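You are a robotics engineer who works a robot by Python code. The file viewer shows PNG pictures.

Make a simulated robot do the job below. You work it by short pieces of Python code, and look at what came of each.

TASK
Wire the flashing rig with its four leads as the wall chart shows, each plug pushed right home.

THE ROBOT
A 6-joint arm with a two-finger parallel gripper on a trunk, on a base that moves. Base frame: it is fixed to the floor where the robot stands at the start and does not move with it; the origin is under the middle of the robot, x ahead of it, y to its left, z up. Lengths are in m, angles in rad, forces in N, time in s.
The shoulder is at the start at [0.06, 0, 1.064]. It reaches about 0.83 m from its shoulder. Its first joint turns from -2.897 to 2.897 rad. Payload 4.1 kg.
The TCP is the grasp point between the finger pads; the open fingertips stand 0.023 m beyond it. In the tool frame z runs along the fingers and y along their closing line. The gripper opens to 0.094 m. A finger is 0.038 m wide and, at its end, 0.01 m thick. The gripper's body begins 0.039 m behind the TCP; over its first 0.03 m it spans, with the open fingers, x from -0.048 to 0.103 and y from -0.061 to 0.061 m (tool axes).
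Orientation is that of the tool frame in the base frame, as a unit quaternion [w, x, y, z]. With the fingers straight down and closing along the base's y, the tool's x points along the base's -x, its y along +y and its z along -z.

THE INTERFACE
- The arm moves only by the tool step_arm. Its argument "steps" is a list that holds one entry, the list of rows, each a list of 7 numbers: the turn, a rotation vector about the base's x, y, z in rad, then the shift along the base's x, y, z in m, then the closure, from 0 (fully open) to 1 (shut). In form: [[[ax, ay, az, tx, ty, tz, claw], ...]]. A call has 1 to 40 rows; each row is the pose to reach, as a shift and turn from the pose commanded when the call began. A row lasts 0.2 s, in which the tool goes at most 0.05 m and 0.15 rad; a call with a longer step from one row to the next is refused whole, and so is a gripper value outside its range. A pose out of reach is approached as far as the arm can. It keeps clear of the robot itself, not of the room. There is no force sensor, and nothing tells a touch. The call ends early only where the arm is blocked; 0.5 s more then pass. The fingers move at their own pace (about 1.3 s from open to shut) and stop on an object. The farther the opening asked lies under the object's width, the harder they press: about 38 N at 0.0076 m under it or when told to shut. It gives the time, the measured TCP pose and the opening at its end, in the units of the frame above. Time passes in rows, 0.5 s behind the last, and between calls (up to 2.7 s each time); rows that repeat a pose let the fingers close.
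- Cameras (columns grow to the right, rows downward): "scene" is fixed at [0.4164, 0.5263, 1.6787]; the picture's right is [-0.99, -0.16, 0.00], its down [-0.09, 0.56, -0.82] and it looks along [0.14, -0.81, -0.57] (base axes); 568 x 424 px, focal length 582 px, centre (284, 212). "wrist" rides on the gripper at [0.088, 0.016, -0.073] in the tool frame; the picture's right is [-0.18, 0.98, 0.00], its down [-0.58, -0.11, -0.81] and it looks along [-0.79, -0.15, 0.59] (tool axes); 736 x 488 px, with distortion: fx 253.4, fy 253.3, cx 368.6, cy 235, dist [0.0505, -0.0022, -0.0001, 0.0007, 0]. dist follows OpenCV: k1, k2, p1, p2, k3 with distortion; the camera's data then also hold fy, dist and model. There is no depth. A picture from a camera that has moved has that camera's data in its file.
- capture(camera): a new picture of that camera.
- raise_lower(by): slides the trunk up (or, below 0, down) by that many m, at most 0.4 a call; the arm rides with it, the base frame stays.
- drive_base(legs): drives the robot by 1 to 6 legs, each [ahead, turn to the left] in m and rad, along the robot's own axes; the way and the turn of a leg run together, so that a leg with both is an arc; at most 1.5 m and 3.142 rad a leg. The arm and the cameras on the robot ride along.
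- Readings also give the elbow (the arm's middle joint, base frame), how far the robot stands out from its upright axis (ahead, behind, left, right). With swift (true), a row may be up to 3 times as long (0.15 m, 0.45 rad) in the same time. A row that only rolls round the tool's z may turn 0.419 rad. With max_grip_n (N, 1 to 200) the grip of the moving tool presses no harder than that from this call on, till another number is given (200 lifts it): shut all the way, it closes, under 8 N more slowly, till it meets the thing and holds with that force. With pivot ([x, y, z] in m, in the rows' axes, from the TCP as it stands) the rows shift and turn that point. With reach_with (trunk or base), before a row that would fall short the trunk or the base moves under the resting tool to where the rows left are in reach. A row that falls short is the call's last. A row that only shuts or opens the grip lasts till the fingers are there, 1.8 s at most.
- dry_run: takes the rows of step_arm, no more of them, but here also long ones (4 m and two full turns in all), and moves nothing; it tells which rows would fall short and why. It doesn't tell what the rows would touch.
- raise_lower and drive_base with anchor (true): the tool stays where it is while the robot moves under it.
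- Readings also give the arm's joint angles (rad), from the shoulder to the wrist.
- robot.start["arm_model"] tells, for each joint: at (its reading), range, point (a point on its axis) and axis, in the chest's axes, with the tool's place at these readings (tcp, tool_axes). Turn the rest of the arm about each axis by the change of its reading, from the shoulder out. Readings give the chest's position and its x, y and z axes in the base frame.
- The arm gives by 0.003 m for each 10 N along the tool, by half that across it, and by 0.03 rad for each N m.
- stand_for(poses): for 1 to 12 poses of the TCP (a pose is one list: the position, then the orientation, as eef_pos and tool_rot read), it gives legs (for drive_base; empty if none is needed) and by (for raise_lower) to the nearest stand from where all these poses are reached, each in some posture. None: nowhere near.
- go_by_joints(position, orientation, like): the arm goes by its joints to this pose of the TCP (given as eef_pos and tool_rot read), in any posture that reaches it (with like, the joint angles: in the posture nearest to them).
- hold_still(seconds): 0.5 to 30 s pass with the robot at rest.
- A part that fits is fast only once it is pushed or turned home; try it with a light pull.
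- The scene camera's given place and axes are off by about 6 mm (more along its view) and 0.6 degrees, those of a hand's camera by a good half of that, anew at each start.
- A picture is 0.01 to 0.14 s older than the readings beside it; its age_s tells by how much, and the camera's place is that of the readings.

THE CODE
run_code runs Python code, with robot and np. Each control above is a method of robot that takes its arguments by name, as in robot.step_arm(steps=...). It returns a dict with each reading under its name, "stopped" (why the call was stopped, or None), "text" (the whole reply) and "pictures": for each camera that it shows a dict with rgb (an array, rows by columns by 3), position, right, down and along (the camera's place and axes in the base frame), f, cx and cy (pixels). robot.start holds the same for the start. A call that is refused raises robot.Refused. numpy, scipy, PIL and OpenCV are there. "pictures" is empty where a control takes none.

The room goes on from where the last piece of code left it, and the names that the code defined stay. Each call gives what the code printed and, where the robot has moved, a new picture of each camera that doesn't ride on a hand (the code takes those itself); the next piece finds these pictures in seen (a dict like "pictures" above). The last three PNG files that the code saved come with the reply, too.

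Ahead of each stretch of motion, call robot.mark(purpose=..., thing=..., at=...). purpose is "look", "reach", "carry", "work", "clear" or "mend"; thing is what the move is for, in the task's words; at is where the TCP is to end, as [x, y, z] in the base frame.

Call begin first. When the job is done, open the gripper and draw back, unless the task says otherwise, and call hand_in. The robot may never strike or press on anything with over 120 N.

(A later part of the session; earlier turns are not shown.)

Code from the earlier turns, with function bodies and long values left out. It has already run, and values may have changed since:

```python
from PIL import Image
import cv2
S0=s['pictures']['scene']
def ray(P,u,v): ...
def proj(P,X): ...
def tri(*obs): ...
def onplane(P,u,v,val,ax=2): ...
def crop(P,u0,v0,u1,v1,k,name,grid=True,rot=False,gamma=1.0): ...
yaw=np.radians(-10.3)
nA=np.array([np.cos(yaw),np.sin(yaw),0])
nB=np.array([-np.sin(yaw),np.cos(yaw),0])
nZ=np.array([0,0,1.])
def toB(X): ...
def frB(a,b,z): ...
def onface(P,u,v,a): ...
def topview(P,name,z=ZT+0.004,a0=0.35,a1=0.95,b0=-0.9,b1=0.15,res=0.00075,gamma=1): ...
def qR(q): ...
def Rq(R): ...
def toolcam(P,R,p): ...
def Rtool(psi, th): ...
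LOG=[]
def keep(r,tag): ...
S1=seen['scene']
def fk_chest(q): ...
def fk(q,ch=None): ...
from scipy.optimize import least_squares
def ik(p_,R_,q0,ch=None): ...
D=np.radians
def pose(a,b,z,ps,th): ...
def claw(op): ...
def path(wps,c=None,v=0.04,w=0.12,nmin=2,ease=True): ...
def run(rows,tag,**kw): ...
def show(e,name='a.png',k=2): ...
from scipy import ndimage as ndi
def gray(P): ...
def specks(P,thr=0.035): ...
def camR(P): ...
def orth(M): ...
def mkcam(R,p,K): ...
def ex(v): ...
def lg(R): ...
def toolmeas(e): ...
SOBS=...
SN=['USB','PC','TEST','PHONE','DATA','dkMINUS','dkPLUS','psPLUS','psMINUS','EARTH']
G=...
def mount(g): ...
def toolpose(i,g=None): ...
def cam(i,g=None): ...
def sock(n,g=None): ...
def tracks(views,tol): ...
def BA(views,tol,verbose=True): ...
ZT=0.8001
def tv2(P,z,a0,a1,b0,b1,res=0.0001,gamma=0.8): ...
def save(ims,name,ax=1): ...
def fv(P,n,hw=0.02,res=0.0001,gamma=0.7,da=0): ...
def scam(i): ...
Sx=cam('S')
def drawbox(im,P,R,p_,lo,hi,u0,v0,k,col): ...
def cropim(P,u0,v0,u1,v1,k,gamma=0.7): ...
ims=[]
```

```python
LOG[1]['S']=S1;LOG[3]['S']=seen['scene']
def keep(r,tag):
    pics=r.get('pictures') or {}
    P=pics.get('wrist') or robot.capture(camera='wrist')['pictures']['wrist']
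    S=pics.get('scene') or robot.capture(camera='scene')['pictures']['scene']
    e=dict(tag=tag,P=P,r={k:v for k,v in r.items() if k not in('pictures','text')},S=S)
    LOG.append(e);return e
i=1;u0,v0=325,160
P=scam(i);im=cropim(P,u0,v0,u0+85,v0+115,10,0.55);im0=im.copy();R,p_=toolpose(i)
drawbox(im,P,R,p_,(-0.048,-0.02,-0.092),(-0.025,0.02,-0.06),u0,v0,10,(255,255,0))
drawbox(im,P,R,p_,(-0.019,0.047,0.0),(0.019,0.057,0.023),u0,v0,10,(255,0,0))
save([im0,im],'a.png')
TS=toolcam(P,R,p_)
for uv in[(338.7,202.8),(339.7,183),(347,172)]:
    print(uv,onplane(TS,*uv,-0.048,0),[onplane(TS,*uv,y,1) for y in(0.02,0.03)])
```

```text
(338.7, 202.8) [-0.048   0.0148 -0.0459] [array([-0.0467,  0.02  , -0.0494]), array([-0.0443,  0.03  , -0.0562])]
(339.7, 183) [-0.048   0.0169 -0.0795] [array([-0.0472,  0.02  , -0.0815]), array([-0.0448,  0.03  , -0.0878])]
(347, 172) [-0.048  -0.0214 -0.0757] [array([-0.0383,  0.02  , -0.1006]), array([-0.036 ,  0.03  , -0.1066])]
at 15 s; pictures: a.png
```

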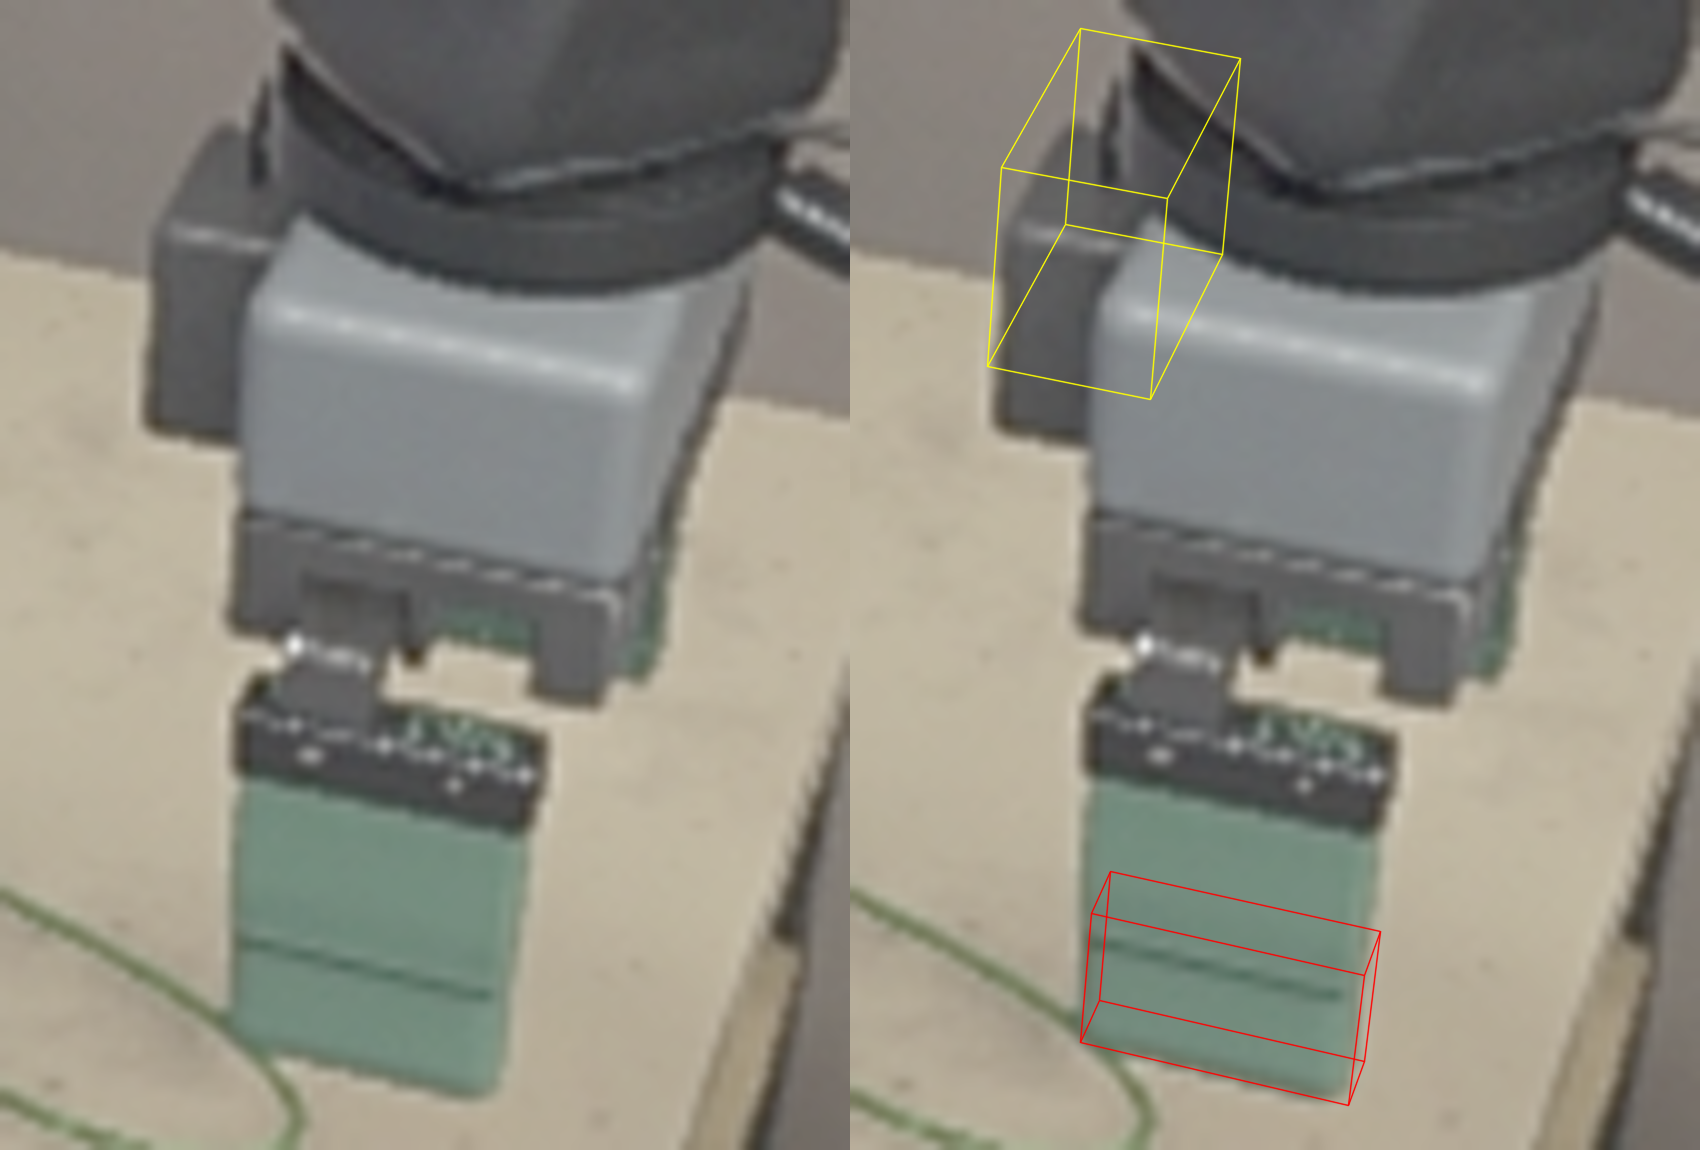

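```python
from scipy.spatial import ConvexHull
# plug frame: origin = centre of the body's front face, x towards the tip, y left, z up
def circ(x,r,n=48): t=np.linspace(0,2*np.pi,n,endpoint=False);return np.c_[np.full(n,x),r*np.cos(t),r*np.sin(t)]
def rect(x,w,h): return np.array([[x,sy*w/2,sz*h/2] for sy,sz in((1,1),(1,-1),(-1,-1),(-1,1))])
def banana(d):
    r,L,Lp=d;e_=0.001
    return [np.r_[circ(0,r-e_),circ(-e_*.3,r-e_*.3),circ(-e_,r),circ(-L+e_,r),circ(-L+.3*e_,r-.3*e_),circ(-L,r-e_)],np.r_[circ(0,0.002),circ(Lp-0.0015,0.002),circ(Lp,0.001)],np.r_[circ(-L,0.004),circ(-L-0.009,0.003)]]
def flat(d):
    w,h,L,tw,th_,Lp=d;e_=0.0006
    B=np.r_[rect(0,w-2*e_,h-2*e_),rect(-e_,w,h-2*e_),rect(-e_,w-2*e_,h),rect(-L+e_,w,h-2*e_),rect(-L+e_,w-2*e_,h),rect(-L,w-2*e_,h-2*e_)]
    return [B,np.r_[rect(0,tw,th_),rect(Lp,tw,th_)],np.r_[circ(-L,0.0035),circ(-L-0.009,0.0026)]]
def Rplug(ps,pitch=0,roll=0): return ex(nZ*(yaw+D(ps)))@ex([0,-D(pitch),0])@ex([D(roll),0,0])
def hulls(P,parts,R,p_):
    out=[]
    for Q in parts:
        uv=proj(P,Q@R.T+p_);out.append(uv[ConvexHull(uv).vertices])
    return out
def sdist(H,pts):
    e_=np.roll(H,-1,0)-H;n=np.c_[e_[:,1],-e_[:,0]];n/=np.linalg.norm(n,axis=1)[:,None]+1e-12
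    return ((pts[:,None,:]-H[None])*n[None]).sum(-1).max(1)
def samples(H,step=1.0):
    e_=np.roll(H,-1,0)-H;l=np.linalg.norm(e_,axis=1);c=np.r_[0,np.cumsum(l)];t=np.arange(0,c[-1],step);k=np.minimum(np.searchsorted(c,t,'right')-1,len(H)-1)
    return H[k]+e_[k]*((t-c[k])/l[k])[:,None],np.c_[e_[k,1],-e_[k,0]]/l[k][:,None]
def samp(im,pts): return np.stack([ndi.map_coordinates(im[...,c],[pts[...,1],pts[...,0]],order=1,mode='nearest') for c in range(im.shape[2])],-1)
def feat(P,kind):
    x=P['rgb'].astype(np.float32);R_,G_,B_=x[...,0],x[...,1],x[...,2]
    return {'red':(R_-G_*1.1),'black':-(R_+G_+B_)/3,'green':(G_-R_*0.95),'white':B_-0.45*R_}[kind][...,None]
def edges(P,Hs,kind,rng,skip=None):
    pts,nr=samples(Hs[0]);ok=np.ones(len(pts),bool)
    for H in Hs[1:]: ok&=sdist(H,pts)>1.5
    if skip is not None: ok&=~skip(pts)
    pts,nr=pts[ok],nr[ok];t=np.arange(-rng,rng+.01,0.1)
    F=samp(cv2.GaussianBlur(feat(P,kind),(0,0),0.6)[...,None],pts[:,None,:]+nr[:,None,:]*t[None,:,None])[...,0]
    g=np.maximum(-np.gradient(F,axis=1),0);k=g.argmax(1);gm=g.max(1);wg=np.maximum(g-0.5*gm[:,None],0)
    tt=(wg*t).sum(1)/(wg.sum(1)+1e-9);good=(gm>0.35*np.median(gm))&(k>0)&(k<len(t)-1)
    return (pts+nr*tt[:,None])[good]
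def fitplug(cams,model,x0,sig,kind,rngs=(3,2,1.5),skip=None):
    """model(x)->(parts,R,p); sig: prior widths"""
    x0=np.array(x0,float);sig=np.array(sig,float);x=x0.copy()
    for rng in rngs:
        E=[edges(P,hulls(P,*model(x)),kind,rng,skip) for P in cams]
        def f(z):
            m=model(x0+z*sig);return np.concatenate([sdist(hulls(P,m[0][:1],m[1],m[2])[0],e_)/0.4 for P,e_ in zip(cams,E)]+[z])
        so=least_squares(f,(x-x0)/sig,loss='soft_l1',diff_step=None,x_scale=1.0);x=x0+so.x*sig
    print('fit',x,'n',[len(e_) for e_ in E],'med px',round(float(np.median(np.abs(so.fun))*0.4),2));return x
def overlay(P,m,size=700,gamma=0.7,extra=(),pad=10):
    Hs=hulls(P,*m);A=np.concatenate(Hs+[np.atleast_2d(proj(P,x)) for x in extra]);c=(A.max(0)+A.min(0))/2;hw=int(np.ptp(A,axis=0).max()/2+pad);u0,v0=int(c[0]-hw),int(c[1]-hw);k=size/(2*hw)
    M=np.array([[k,0,(-u0+.5)*k-.5],[0,k,(-v0+.5)*k-.5]])
    im=cv2.warpAffine((255*(P['rgb']/255.)**gamma).astype(np.uint8),M,(size,size),flags=cv2.INTER_CUBIC)
    tf=lambda H:np.round((np.atleast_2d(H)@M[:,:2].T+M[:,2])*16).astype(np.int32)
    for H in Hs: cv2.polylines(im,[tf(H)],True,(0,255,255),1,cv2.LINE_AA,4)
    for x in extra: cv2.polylines(im,[tf(proj(P,x))],True,(255,255,0),1,cv2.LINE_AA,4)
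    return im
mb=lambda x:(banana(x[5:8]),Rplug(x[3],x[4]),frB(x[0],x[1],ZT+x[2]))
xr2=fitplug([cam(2),cam(3)],mb,[0.4737,-0.382,0.0057,-92.7,0,0.0056,0.028,0.014],[.003,.003,.001,5,2,.001,.003,.001],'red')
xr1=fitplug([cam(2),cam(3)],mb,[0.5128,-0.384,0.0057,-93.7,0,0.0056,0.028,0.014],[.003,.003,.001,5,2,.001,.003,.001],'red')
save([overlay(cam(i),mb(xr2)) for i in(2,3)],'a.png')
```

```text
fit [  0.4737  -0.3816   0.006  -92.4664   0.4826   0.0057   0.0274   0.014 ] n [47, 87] med px 0.1
fit [  0.5126  -0.3837   0.0061 -93.3041   0.3027   0.0057   0.0276   0.014 ] n [43, 93] med px 0.08
at 15 s; pictures: a.png
```

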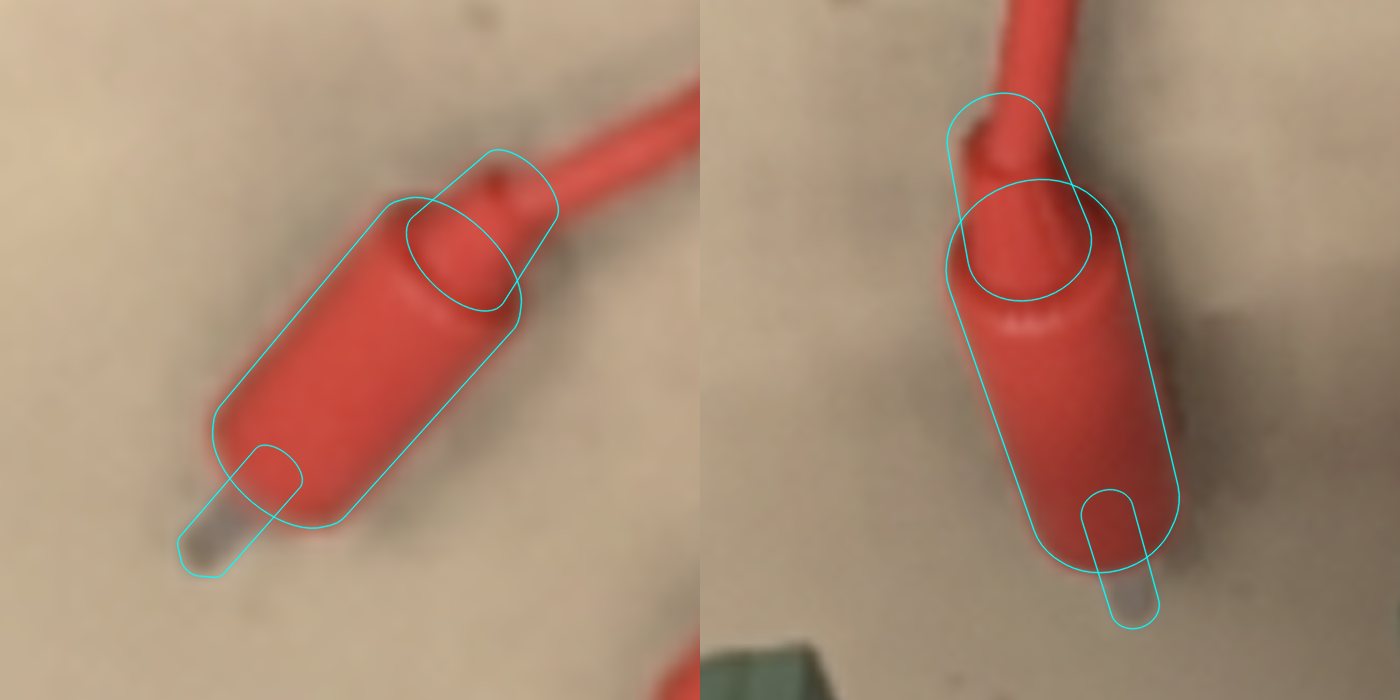

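```python
for i in(1,2,3):
    R,p_=toolpose(i);c=LOG[i]['cmd'];print(i,1000*toB(p_-c['p']),1000*toB(lg(R@c['R'].T)))
def offs(i=None):
    i=len(LOG)-1 if i is None else i
    R,p_=toolpose(i);c=LOG[i]['cmd'];return p_-c['p'],R@c['R'].T
def grasp(F,ps,th,gap,clr):
    f=Rplug(ps)[:,0];t=D(th)
    p_=F-f*(gap+0.019*np.cos(t)+0.023*np.sin(t));p_[2]=ZT+clr+0.019*np.sin(t)+0.023*np.cos(t)
    return p_,Rtool(yaw+D(ps),t)
def cmdof(pose_,o): return pose_[0]-o[0],o[1].T@pose_[1]
def addclose(rows,c): 
    z=rows[-1].copy();z[6]=c;return np.r_[rows,[z]]
g=grasp(mb(xr2)[2],xr2[3],23,0.0005,0.0001)
o=offs(3)
robot.mark(purpose='reach',thing='red lead, first plug',at=[float(x) for x in g[0]])
e=run(addclose(path([cmdof(g,o)],c=claw(0.026),v=0.015),1.0),'grip r2')
show(e)
```

```text
1 [-0.4004  0.3551  0.2353] [-0.5526  0.1025 -0.1789]
2 [-0.5541  0.1995 -1.818 ] [3.57   3.1014 2.2026]
3 [ 0.5367 -0.2431 -0.1516] [ 2.1516  3.6921 -1.8906]
4 grip r2 rows 5 t 17.3 stopped None cmd [ 0.4743 -0.3544  0.8289] err mm [-0.9  0.6 -0. ] rot mrad [ 1.6 -1.2  5.1] open 0.0107 trunk [-0.494, 0.096]
at 17 s; pictures: scene, a.png
```

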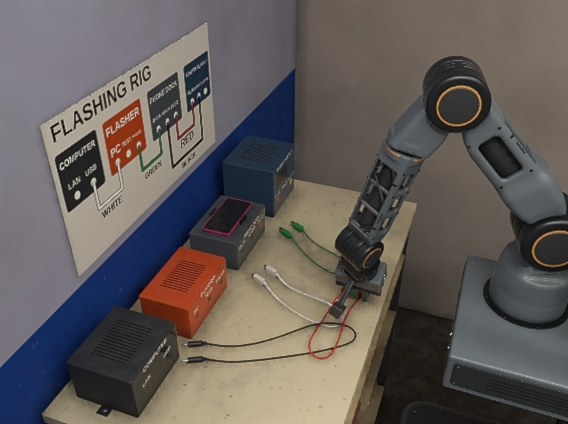

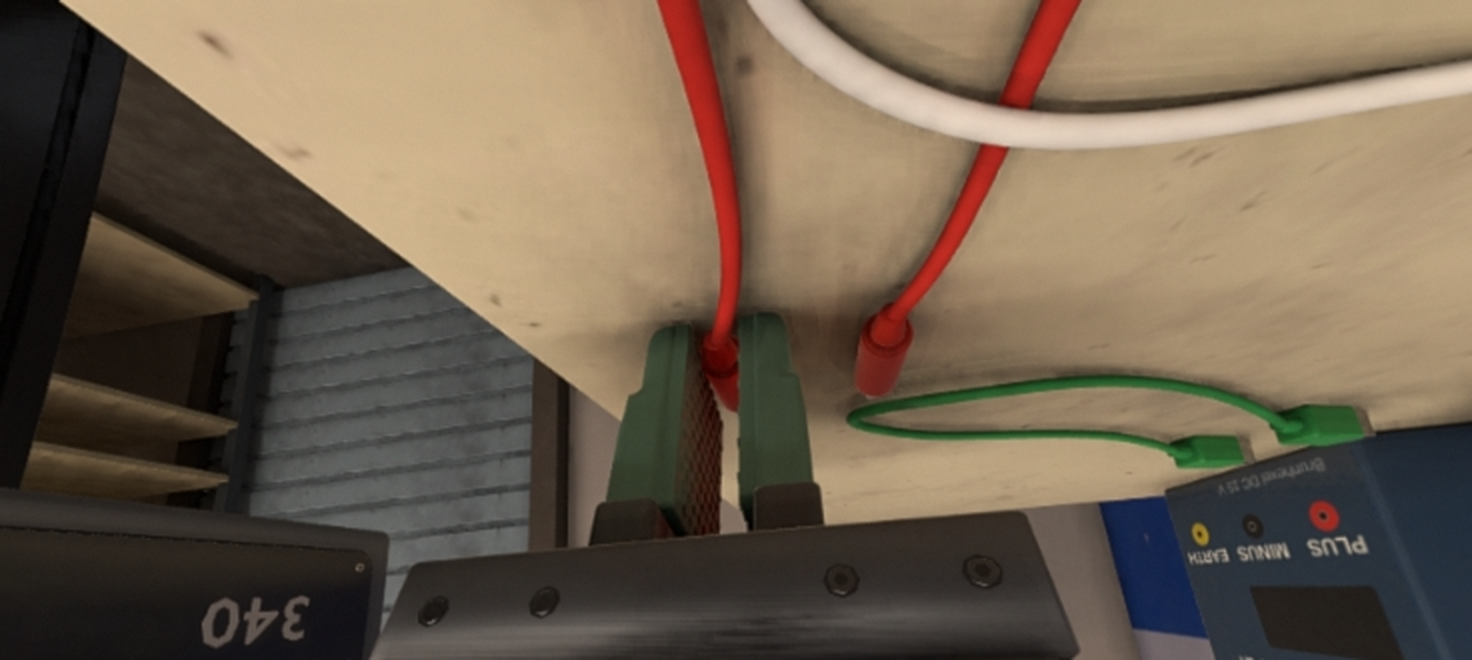

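```python
def findsock(P,n,rng=0.004):
    c=sock(n);uv=proj(P,c)
    if (c-P['position'])@P['along']<0.03 or not(8<uv[0]<P['rgb'].shape[1]-8 and 8<uv[1]<P['rgb'].shape[0]-8): return None
    res=0.00025;hw=0.0105;H=int(round((hw+rng)/res));t=np.arange(-H,H+1)*res;Bm,Zm=np.meshgrid(t,t);eb=nB+G['dy']*nA
    X=c+Bm[...,None]*eb+Zm[...,None]*nZ;m=proj(P,X.reshape(-1,3)).reshape(*Bm.shape,2).astype(np.float32)
    im=cv2.remap(P['rgb'].astype(np.float32),m[...,0],m[...,1],cv2.INTER_CUBIC)
    h=int(round(hw/res));hz=h if n[:2] in('dk','ps','EA') else int(0.008/res);r_=H-h;Sx=np.zeros((2*r_+1,2*r_+1));sd=Sx.copy()
    for i in range(-r_,r_+1):
        for j in range(-r_,r_+1):
            a=im[H+i-hz:H+i+hz+1,H+j-h:H+j+h+1];a=a-a.mean((0,1));v=(a*a).sum();Sx[i+r_,j+r_]=(a*a[::-1,::-1]).sum()/(v+1e-6);sd[i+r_,j+r_]=np.sqrt(v/a.size)
    i,j=np.unravel_index(Sx.argmax(),Sx.shape)
    if i in(0,2*r_) or j in(0,2*r_): return None
    q=lambda a,b,c_:(a-c_)/(2*(a-2*b+c_))
    di=q(*Sx[i-1:i+2,j]);dj=q(*Sx[i,j-1:j+2]);db=(j-r_+dj)*res;dz=(i-r_+di)*res
    return proj(P,c+db*eb+dz*nZ),Sx[i,j],db,dz,sd[i,j]
def autosock(i,thr=0.8,only=None):
    P=cam(i);out={}
    for n in(only or SN):
        f=findsock(P,n)
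        if f and f[1]>thr and f[4]>3: out[n]=tuple(f[0]);print('  ',i,n,'score %.2f db %.2f dz %.2f mm'%(f[1],1000*f[2],1000*f[3]))
    SOBS[i]=out
for i in(2,3,4): autosock(i)
V=[0,1,2,3,4,'S'];BA(V,0.003,False);BA(V,0.0015)
R,p_=toolpose(4);c=LOG[4]['cmd'];print(toB(p_),1000*toB(p_-c['p']),1000*toB(lg(R@c['R'].T)))
BAN=[0.0057,0.0275,0.014]
save([overlay(cam(4),mb(xr2),900),overlay(cam(4),mb(xr1),900)],'a.png')
```

```text
2 PC score 0.98 db -0.06 dz 0.04 mm
   2 TEST score 0.98 db -0.00 dz 0.05 mm
   2 DATA score 0.95 db 0.12 dz -0.05 mm
   2 dkMINUS score 0.94 db -0.20 dz 0.28 mm
   2 dkPLUS score 0.89 db -0.29 dz -0.08 mm
   3 psPLUS score 0.98 db -0.05 dz 0.11 mm
   3 psMINUS score 0.92 db 0.33 dz -0.03 mm
   3 EARTH score 0.97 db 0.06 dz 0.08 mm
   4 psPLUS score 0.98 db 0.28 dz 1.26 mm
   4 psMINUS score 0.95 db 0.64 dz 1.34 mm
   4 EARTH score 0.97 db 0.28 dz 1.65 mm
(0, 'sp') (10, 0.07)
(0, 'so') [[0.1, -0.1], [0.1, -0.1], [-0.1, -0.0], [0.0, -0.0], [-0.0, 0.2], [-0.1, 0.1], [0.0, 0.1]]
(1, 'sp') (42, 0.07)
(1, 'so') [[-0.0, 0.0], [0.1, 0.2], [0.1, 0.2], [0.0, 0.2], [0.0, 0.1], [0.3, 0.1], [0.1, 0.2]]
(2, 'sp') (27, 0.06)
(2, 'so') [[-0.0, -0.0], [-0.1, 0.0], [-0.0, 0.1], [0.0, -0.1], [0.1, 0.1]]
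(3, 'sp') (17, 0.08)
(3, 'so') [[-0.0, -0.0], [-0.1, 0.1], [-0.0, 0.0]]
(4, 'sp') (4, 0.04)
(4, 'so') [[0.0, -0.1], [-0.0, 0.0], [-0.0, -0.1]]
('S', 'sp') (34, 0.08)
('S', 'so') [[0.2, 0.5], [0.3, 0.2], [0.2, 0.2], [0.2, 0.4], [0.3, -0.2], [0.4, 0.2], [0.3, -0.0], [0.1, -0.0]]
f [[0.2, -0.1], [0.3, 0.5], [-1.2, -0.5], [0.2, -0.1], [0.2, 0.2], [-0.2, 0.5], [0.5, -0.3], [0.5, -0.1], [0.0, -0.1], [-0.5, -0.7], [-0.1, 0.4]]
m [ 3.0904 -5.7736 -4.0058  3.8168  4.2301 -4.4717] sd [1.2774 1.6948 1.1513 0.436  0.2054 0.7639]
sc [ -0.8843   1.2798  -5.1402  -1.8747 -10.3751 -11.8725]
zt,A,dy,zs [0.8    0.7587 0.0068 0.8399] [0.0009 0.0008 0.0018 0.0009] h 0.03994699350102293
sb [-0.0335 -0.1486 -0.2036 -0.2584 -0.3737 -0.4287 -0.4836 -0.5992 -0.6498 -0.7   ] [-0.115  -0.0551 -0.0547 -0.1153 -0.055  -0.0549 -0.1156 -0.0506 -0.0502]
fg [ 0.0183  0.0224 -0.0281  0.0009]
0 [-0.5  0.5  1.9  0.2  0.1 -0.1]
1 [-0.2 -0.5 -0.2 -0.2  0.   0.2]
2 [-0.5 -0.3  0.4 -0.1 -0.1 -0. ]
3 [-0.7  0.6 -0.9 -0.1  0.5 -0.1]
4 [ 2.7  0.7 -0.4  0.2 -0.5  0.1]
[ 0.4742 -0.3545  0.8287] [-0.1775 -0.1107 -0.2652] [ 4.8202 -1.2385  4.5404]
at 17 s; pictures: a.png
```

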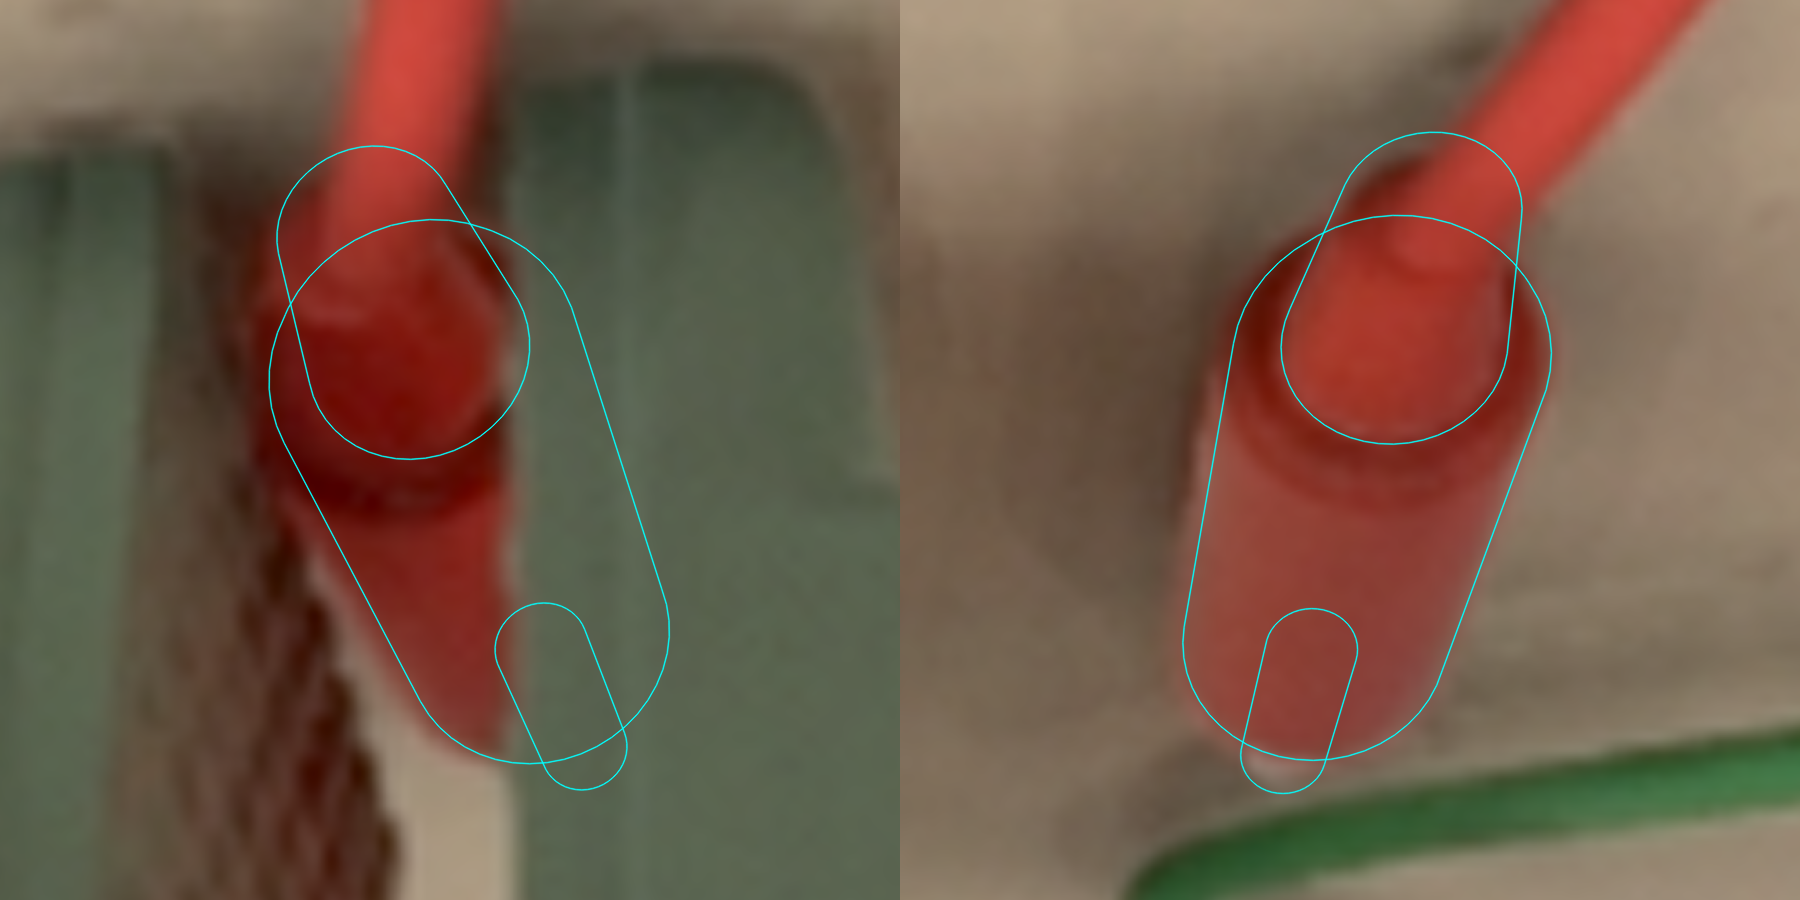

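```python
def inhand(i,m):
    R,p_=toolpose(i);return R.T@m[1],R.T@(m[2]-p_)
HR,Hp=inhand(4,mb(xr2));print(HR,Hp)
def held(i,parts,H=None):
    R,p_=toolpose(i);h=H or (HR,Hp);return parts,R@h[0],p_+R@h[1]
def sc(e,box=(150,60,480,400),k=4,name='b.png'):
    Image.fromarray(cropim(e['S'],*box,k,0.8)).save(name)
robot.mark(purpose='carry',thing='red lead, first plug (drawing the lead out of the other loops)',at=[float(x) for x in frB(0.55,-0.235,1.29)])
e=run(path([pose(0.478,-0.345,0.88,-90,23),pose(0.54,-0.24,1.12,-55,23)],v=0.03),'lift r2')
show(e);sc(e)
save([overlay(cam(4),held(4,banana(BAN)),600),overlay(cam(5),held(5,banana(BAN)),600)],'c.png')
```

```text
[[-0.9249 -0.004  -0.3803]
 [-0.0064  1.      0.0049]
 [ 0.3803  0.0069 -0.9248]] [-0.0162  0.0004  0.0313]
5 lift r2 rows 12 t 20.2 stopped None cmd [ 0.54 -0.24  1.12] err mm [-1.1 -0.7  0. ] rot mrad [2.3 3.4 1.9] open 0.0107 trunk [-0.494, 0.096]
at 20 s; pictures: scene, a.png, b.png, c.png
```

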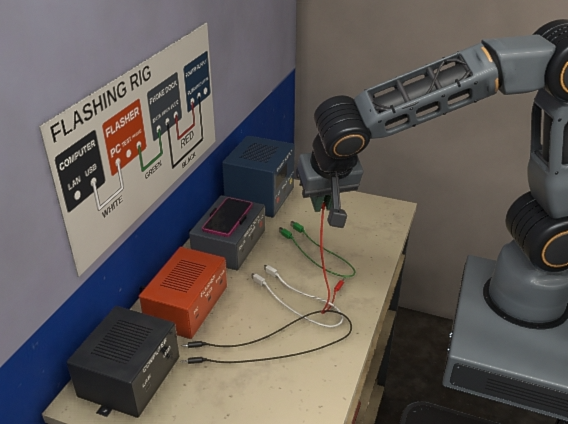

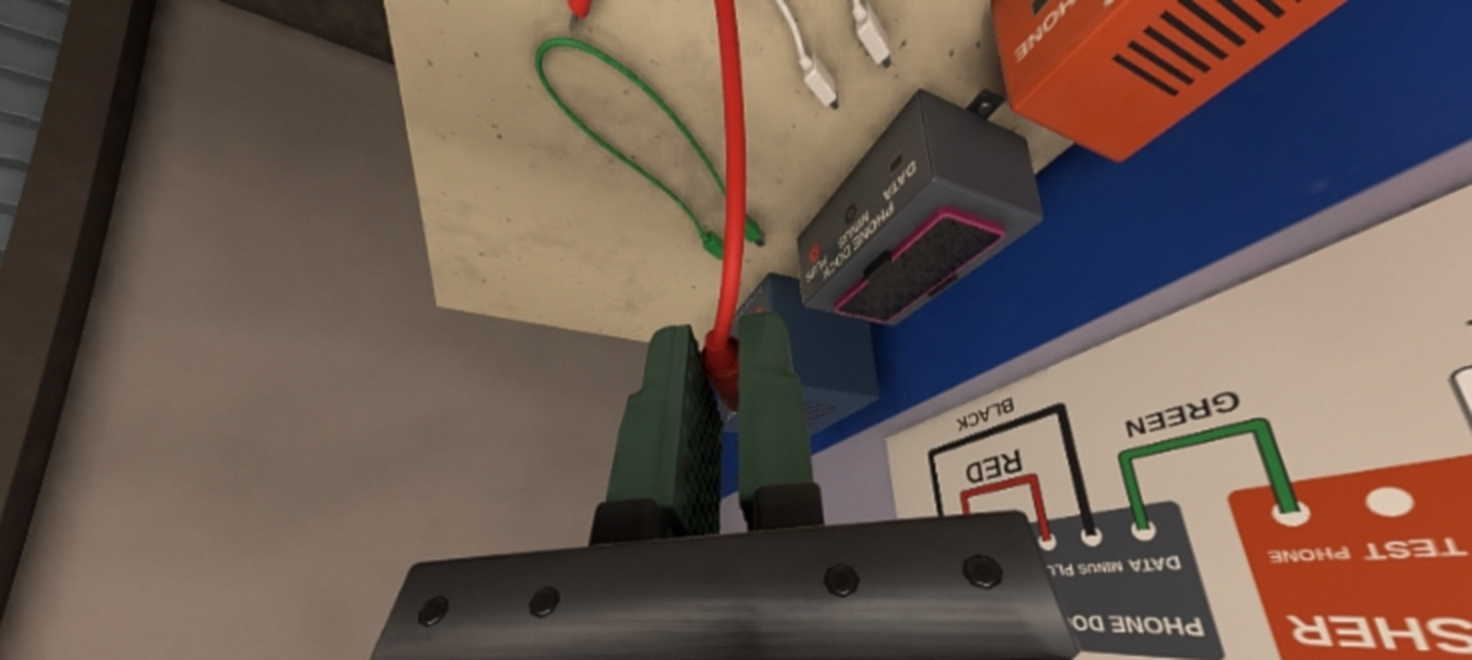

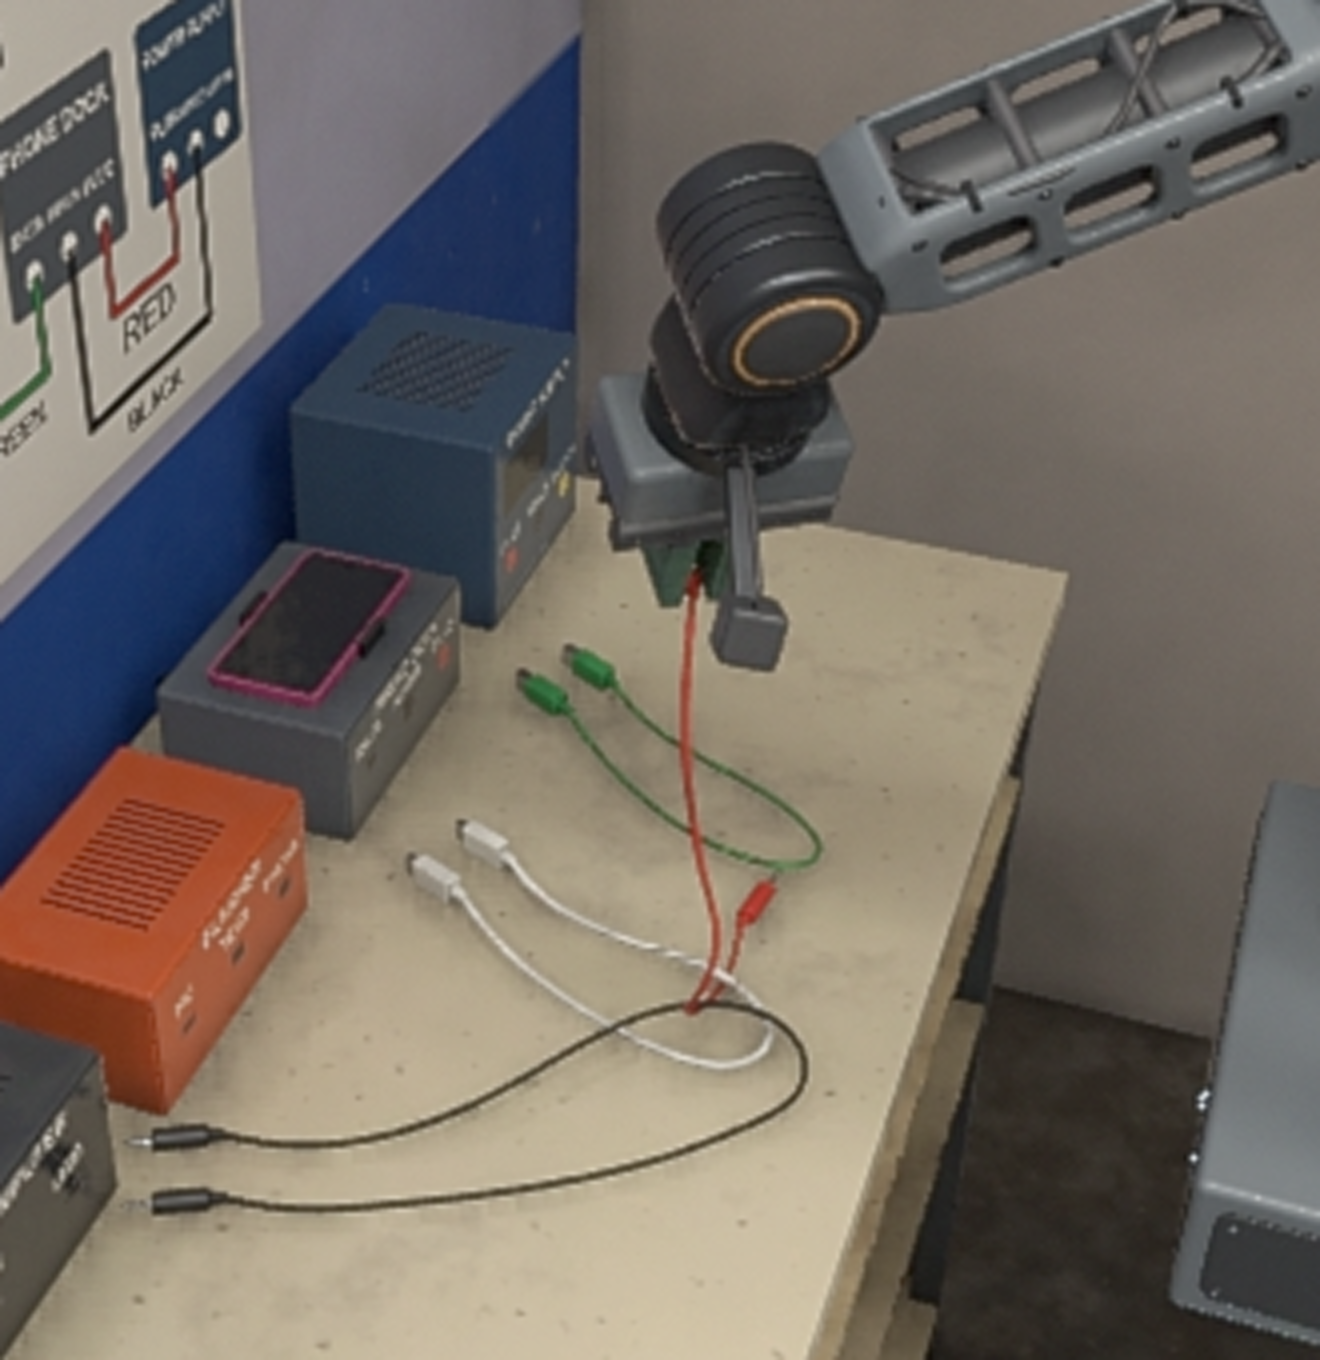

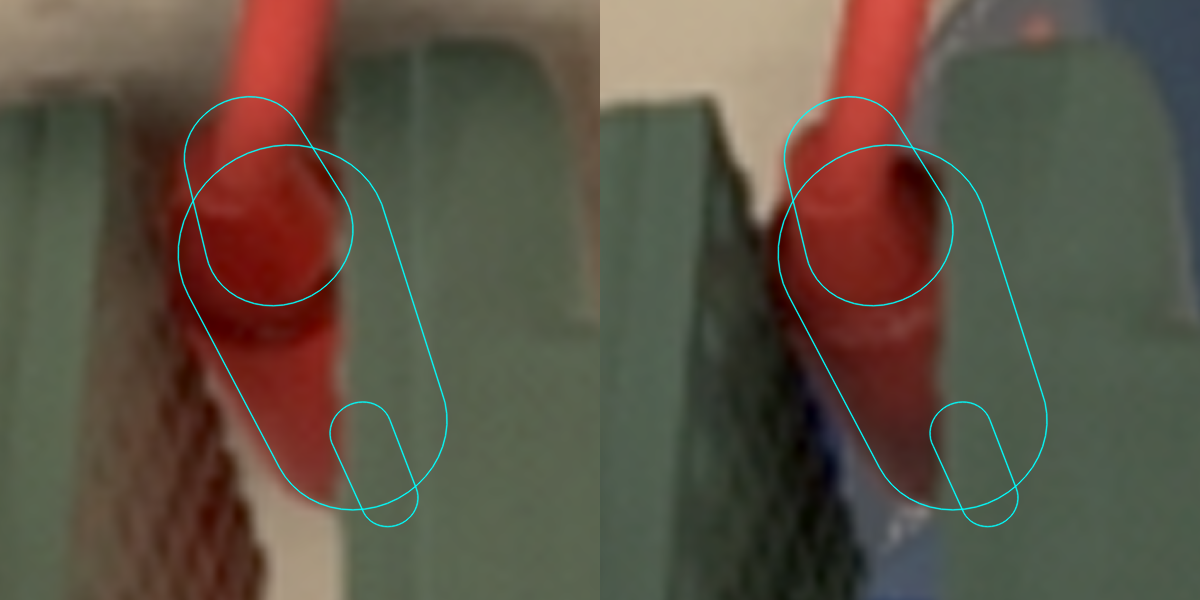

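```python
e=run(path([pose(0.56,-0.18,1.21,-40,23),pose(0.575,-0.19,1.29,-25,23)],v=0.022),'lift r2 b')
sc(e,(150,20,480,400))
```

```text
6 lift r2 b rows 11 t 22.9 stopped None cmd [ 0.575 -0.19   1.29 ] err mm [-0.7 -0.3  2.4] rot mrad [-0.5  2.1 -1.9] open 0.0107 trunk [-0.494, 0.096]
at 23 s; pictures: scene, b.png
```

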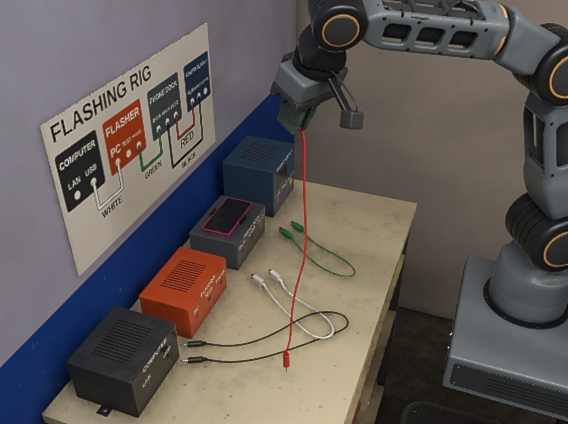

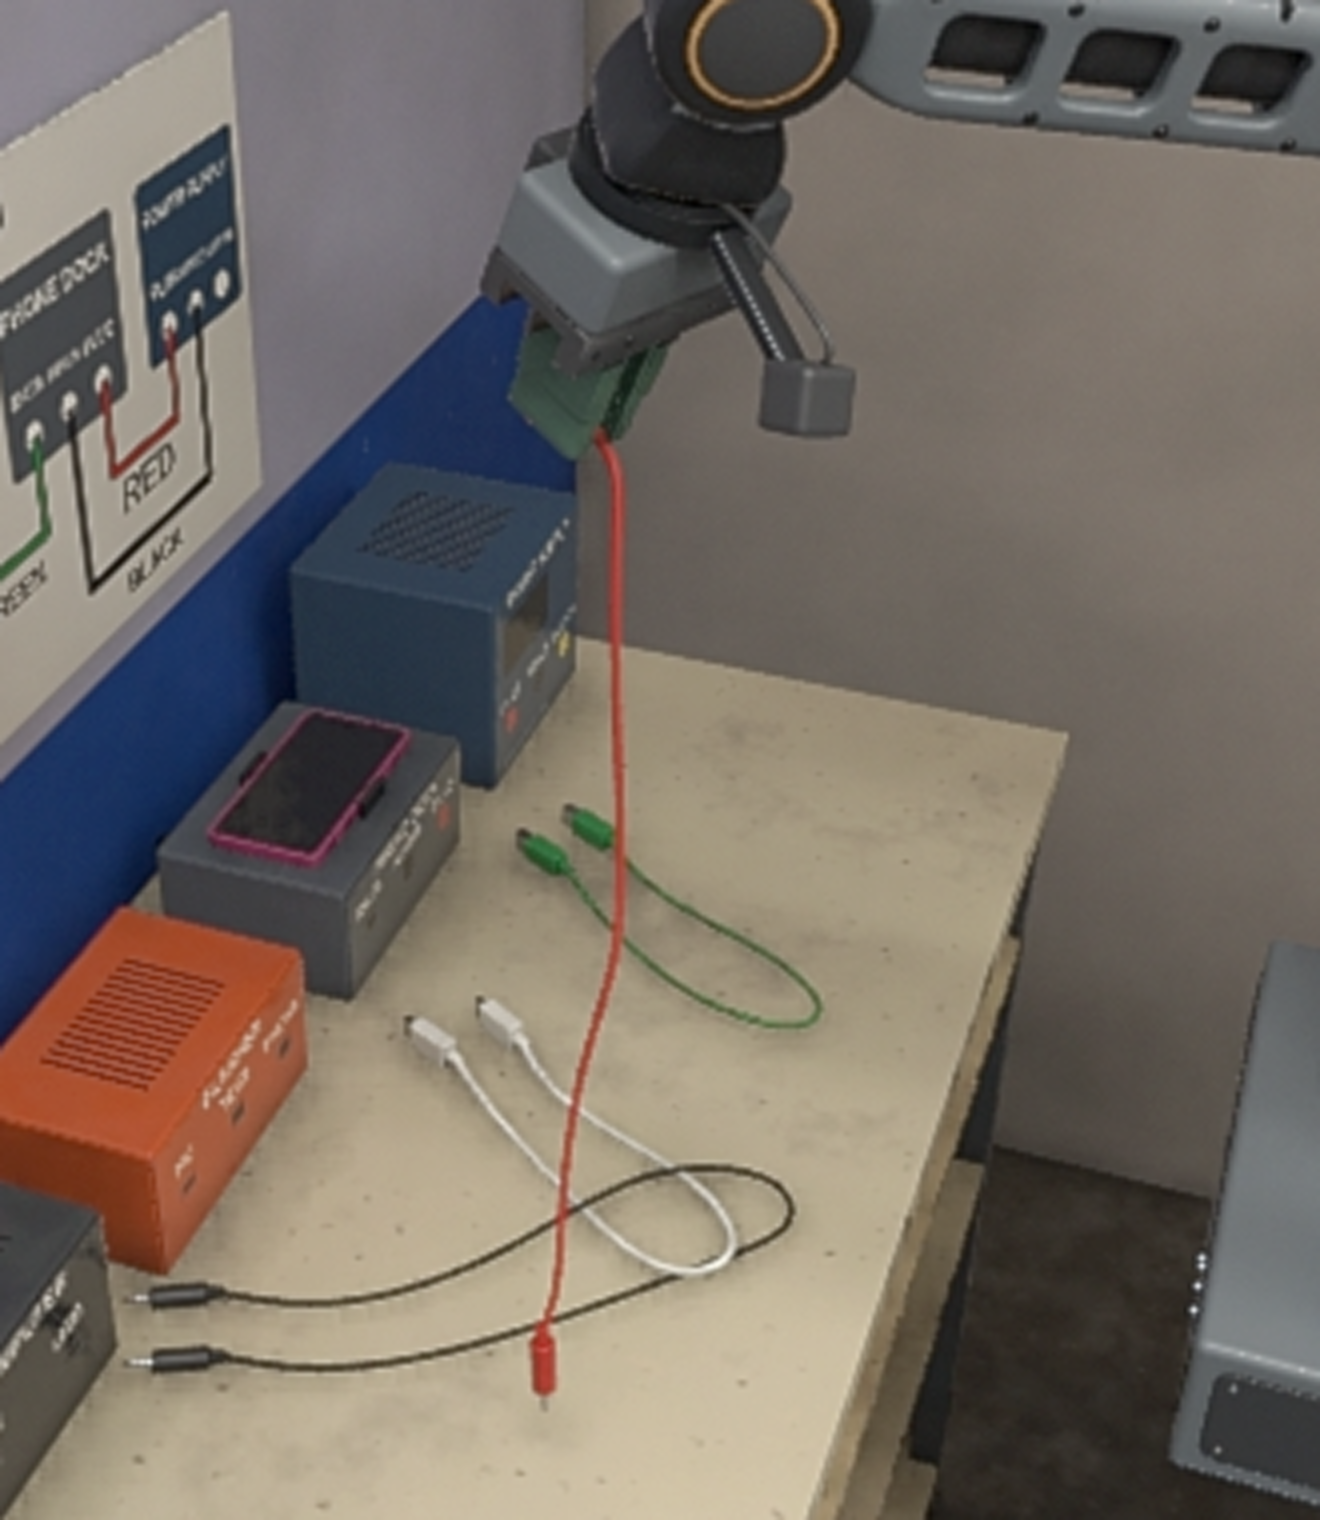

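```python
S=robot.capture(camera='scene')['pictures']['scene'];P=cam('S');P['rgb']=S['rgb']
im=cropim(P,240,280,340,390,8)
R,p_=toolpose(6);hang=p_+R@(Hp+HR[:,0]*-0.045);print(toB(hang))
for z in np.arange(0.80,0.90,0.02):
    uv=(proj(P,[hang[0],hang[1],z])-[240,280]+.5)*8;cv2.circle(im,(int(uv[0]),int(uv[1])),3,(0,255,255),-1);cv2.putText(im,'%.2f'%z,(int(uv[0])+5,int(uv[1])),0,0.4,(0,255,255))
save([im,cropim(scam(6),240,280,340,390,8)],'a.png')
```

```text
[ 0.5591 -0.1816  1.2686]
at 26 s; pictures: a.png
```

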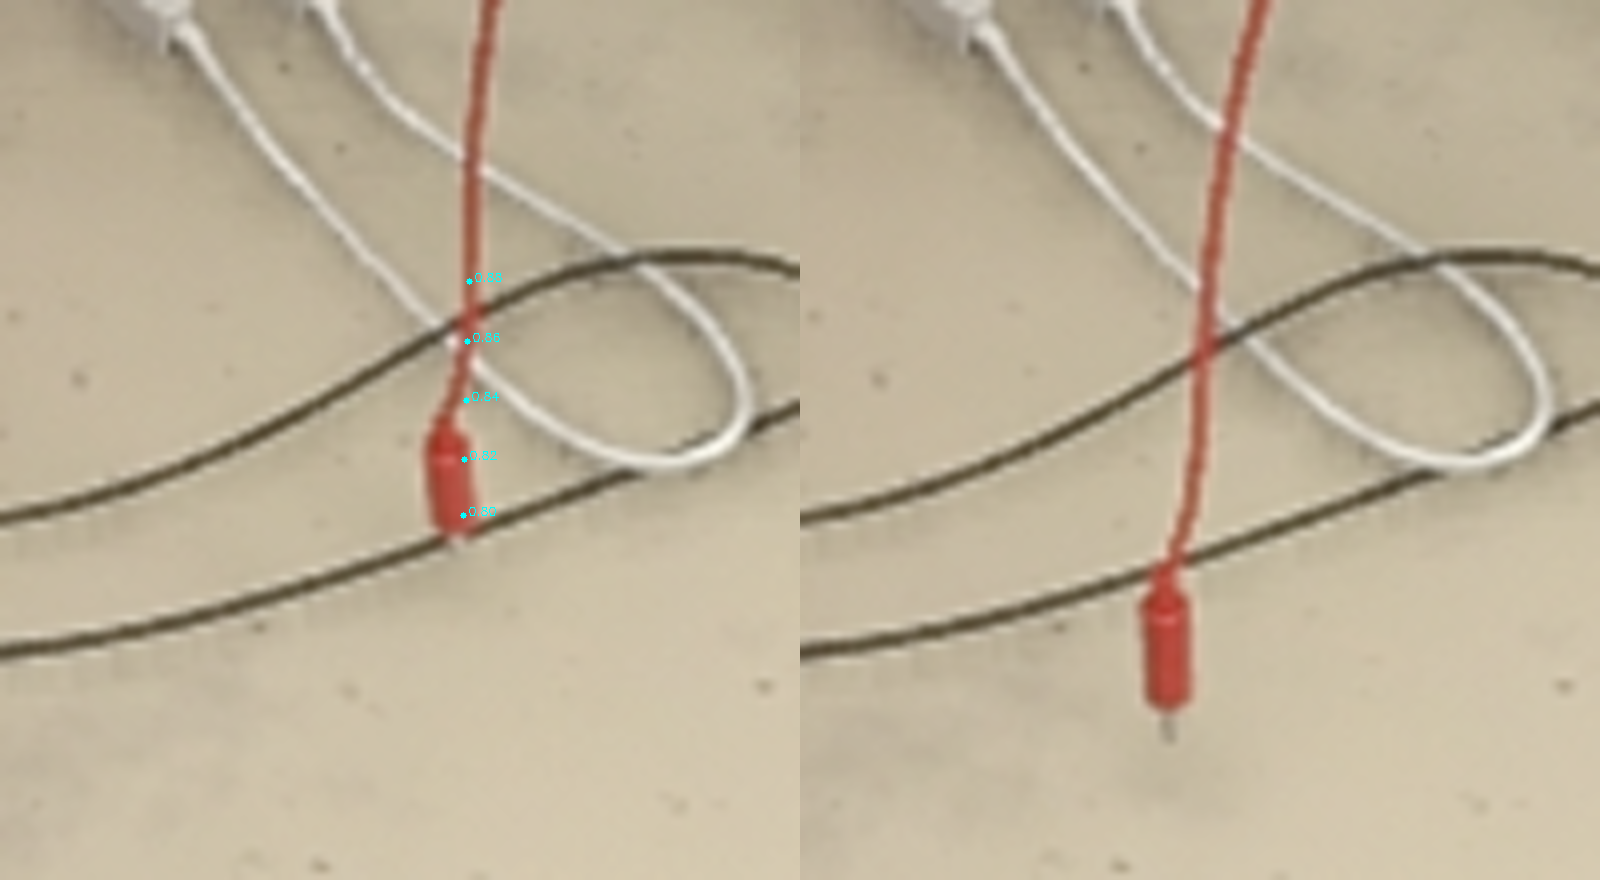

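```python
YS=-np.degrees(G['dy'])
def insert_pose(n,d,H=None,ps=None):
    """tool pose that puts the plug's shoulder d before the face of socket n"""
    h=H or (HR,Hp);Rp=Rplug(-np.degrees(G['dy']) if ps is None else ps);R=Rp@h[0].T
    return sock(n)-Rp[:,0]*d-R@h[1],R
pre=insert_pose('psPLUS',0.045)
rows1=path([pose(0.59,-0.32,1.325,-25,28),pose(0.61,-0.55,1.32,-25,33),pose(0.645,-0.68,1.285,-25,35),pose(0.535,-0.67,1.10,-12,27),pose(0.57,-0.615,0.95,-3,23),pre],v=0.033)
print(len(rows1))
d=robot.dry_run(steps=[rows1[:40].tolist()]);print(d['text'])
```

```text
37
every row is in reach
at 28 s; pictures: scene
```

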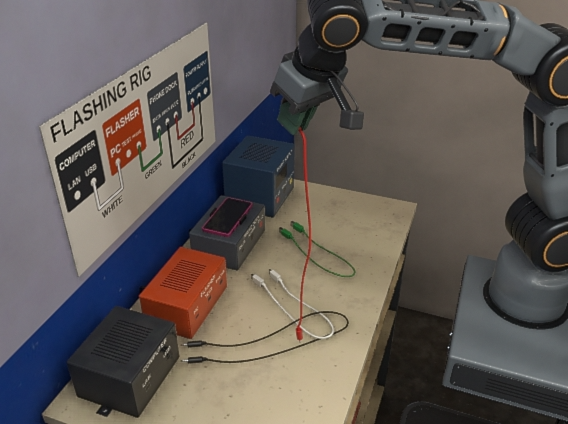

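```python
robot.mark(purpose='carry',thing='red lead, first plug to POWER SUPPLY PLUS',at=[float(x) for x in pre[0]])
e=run(rows1,'pre psPLUS')
show(e);sc(e,(200,60,480,340),5)
```

```text
7 pre psPLUS rows 37 t 36.2 stopped None cmd [ 0.6852 -0.5994  0.8627] err mm [ 0.6 -1.   0. ] rot mrad [-5.7 -0.  -1.7] open 0.0107 trunk [-0.494, 0.096]
at 36 s; pictures: scene, a.png, b.png
```

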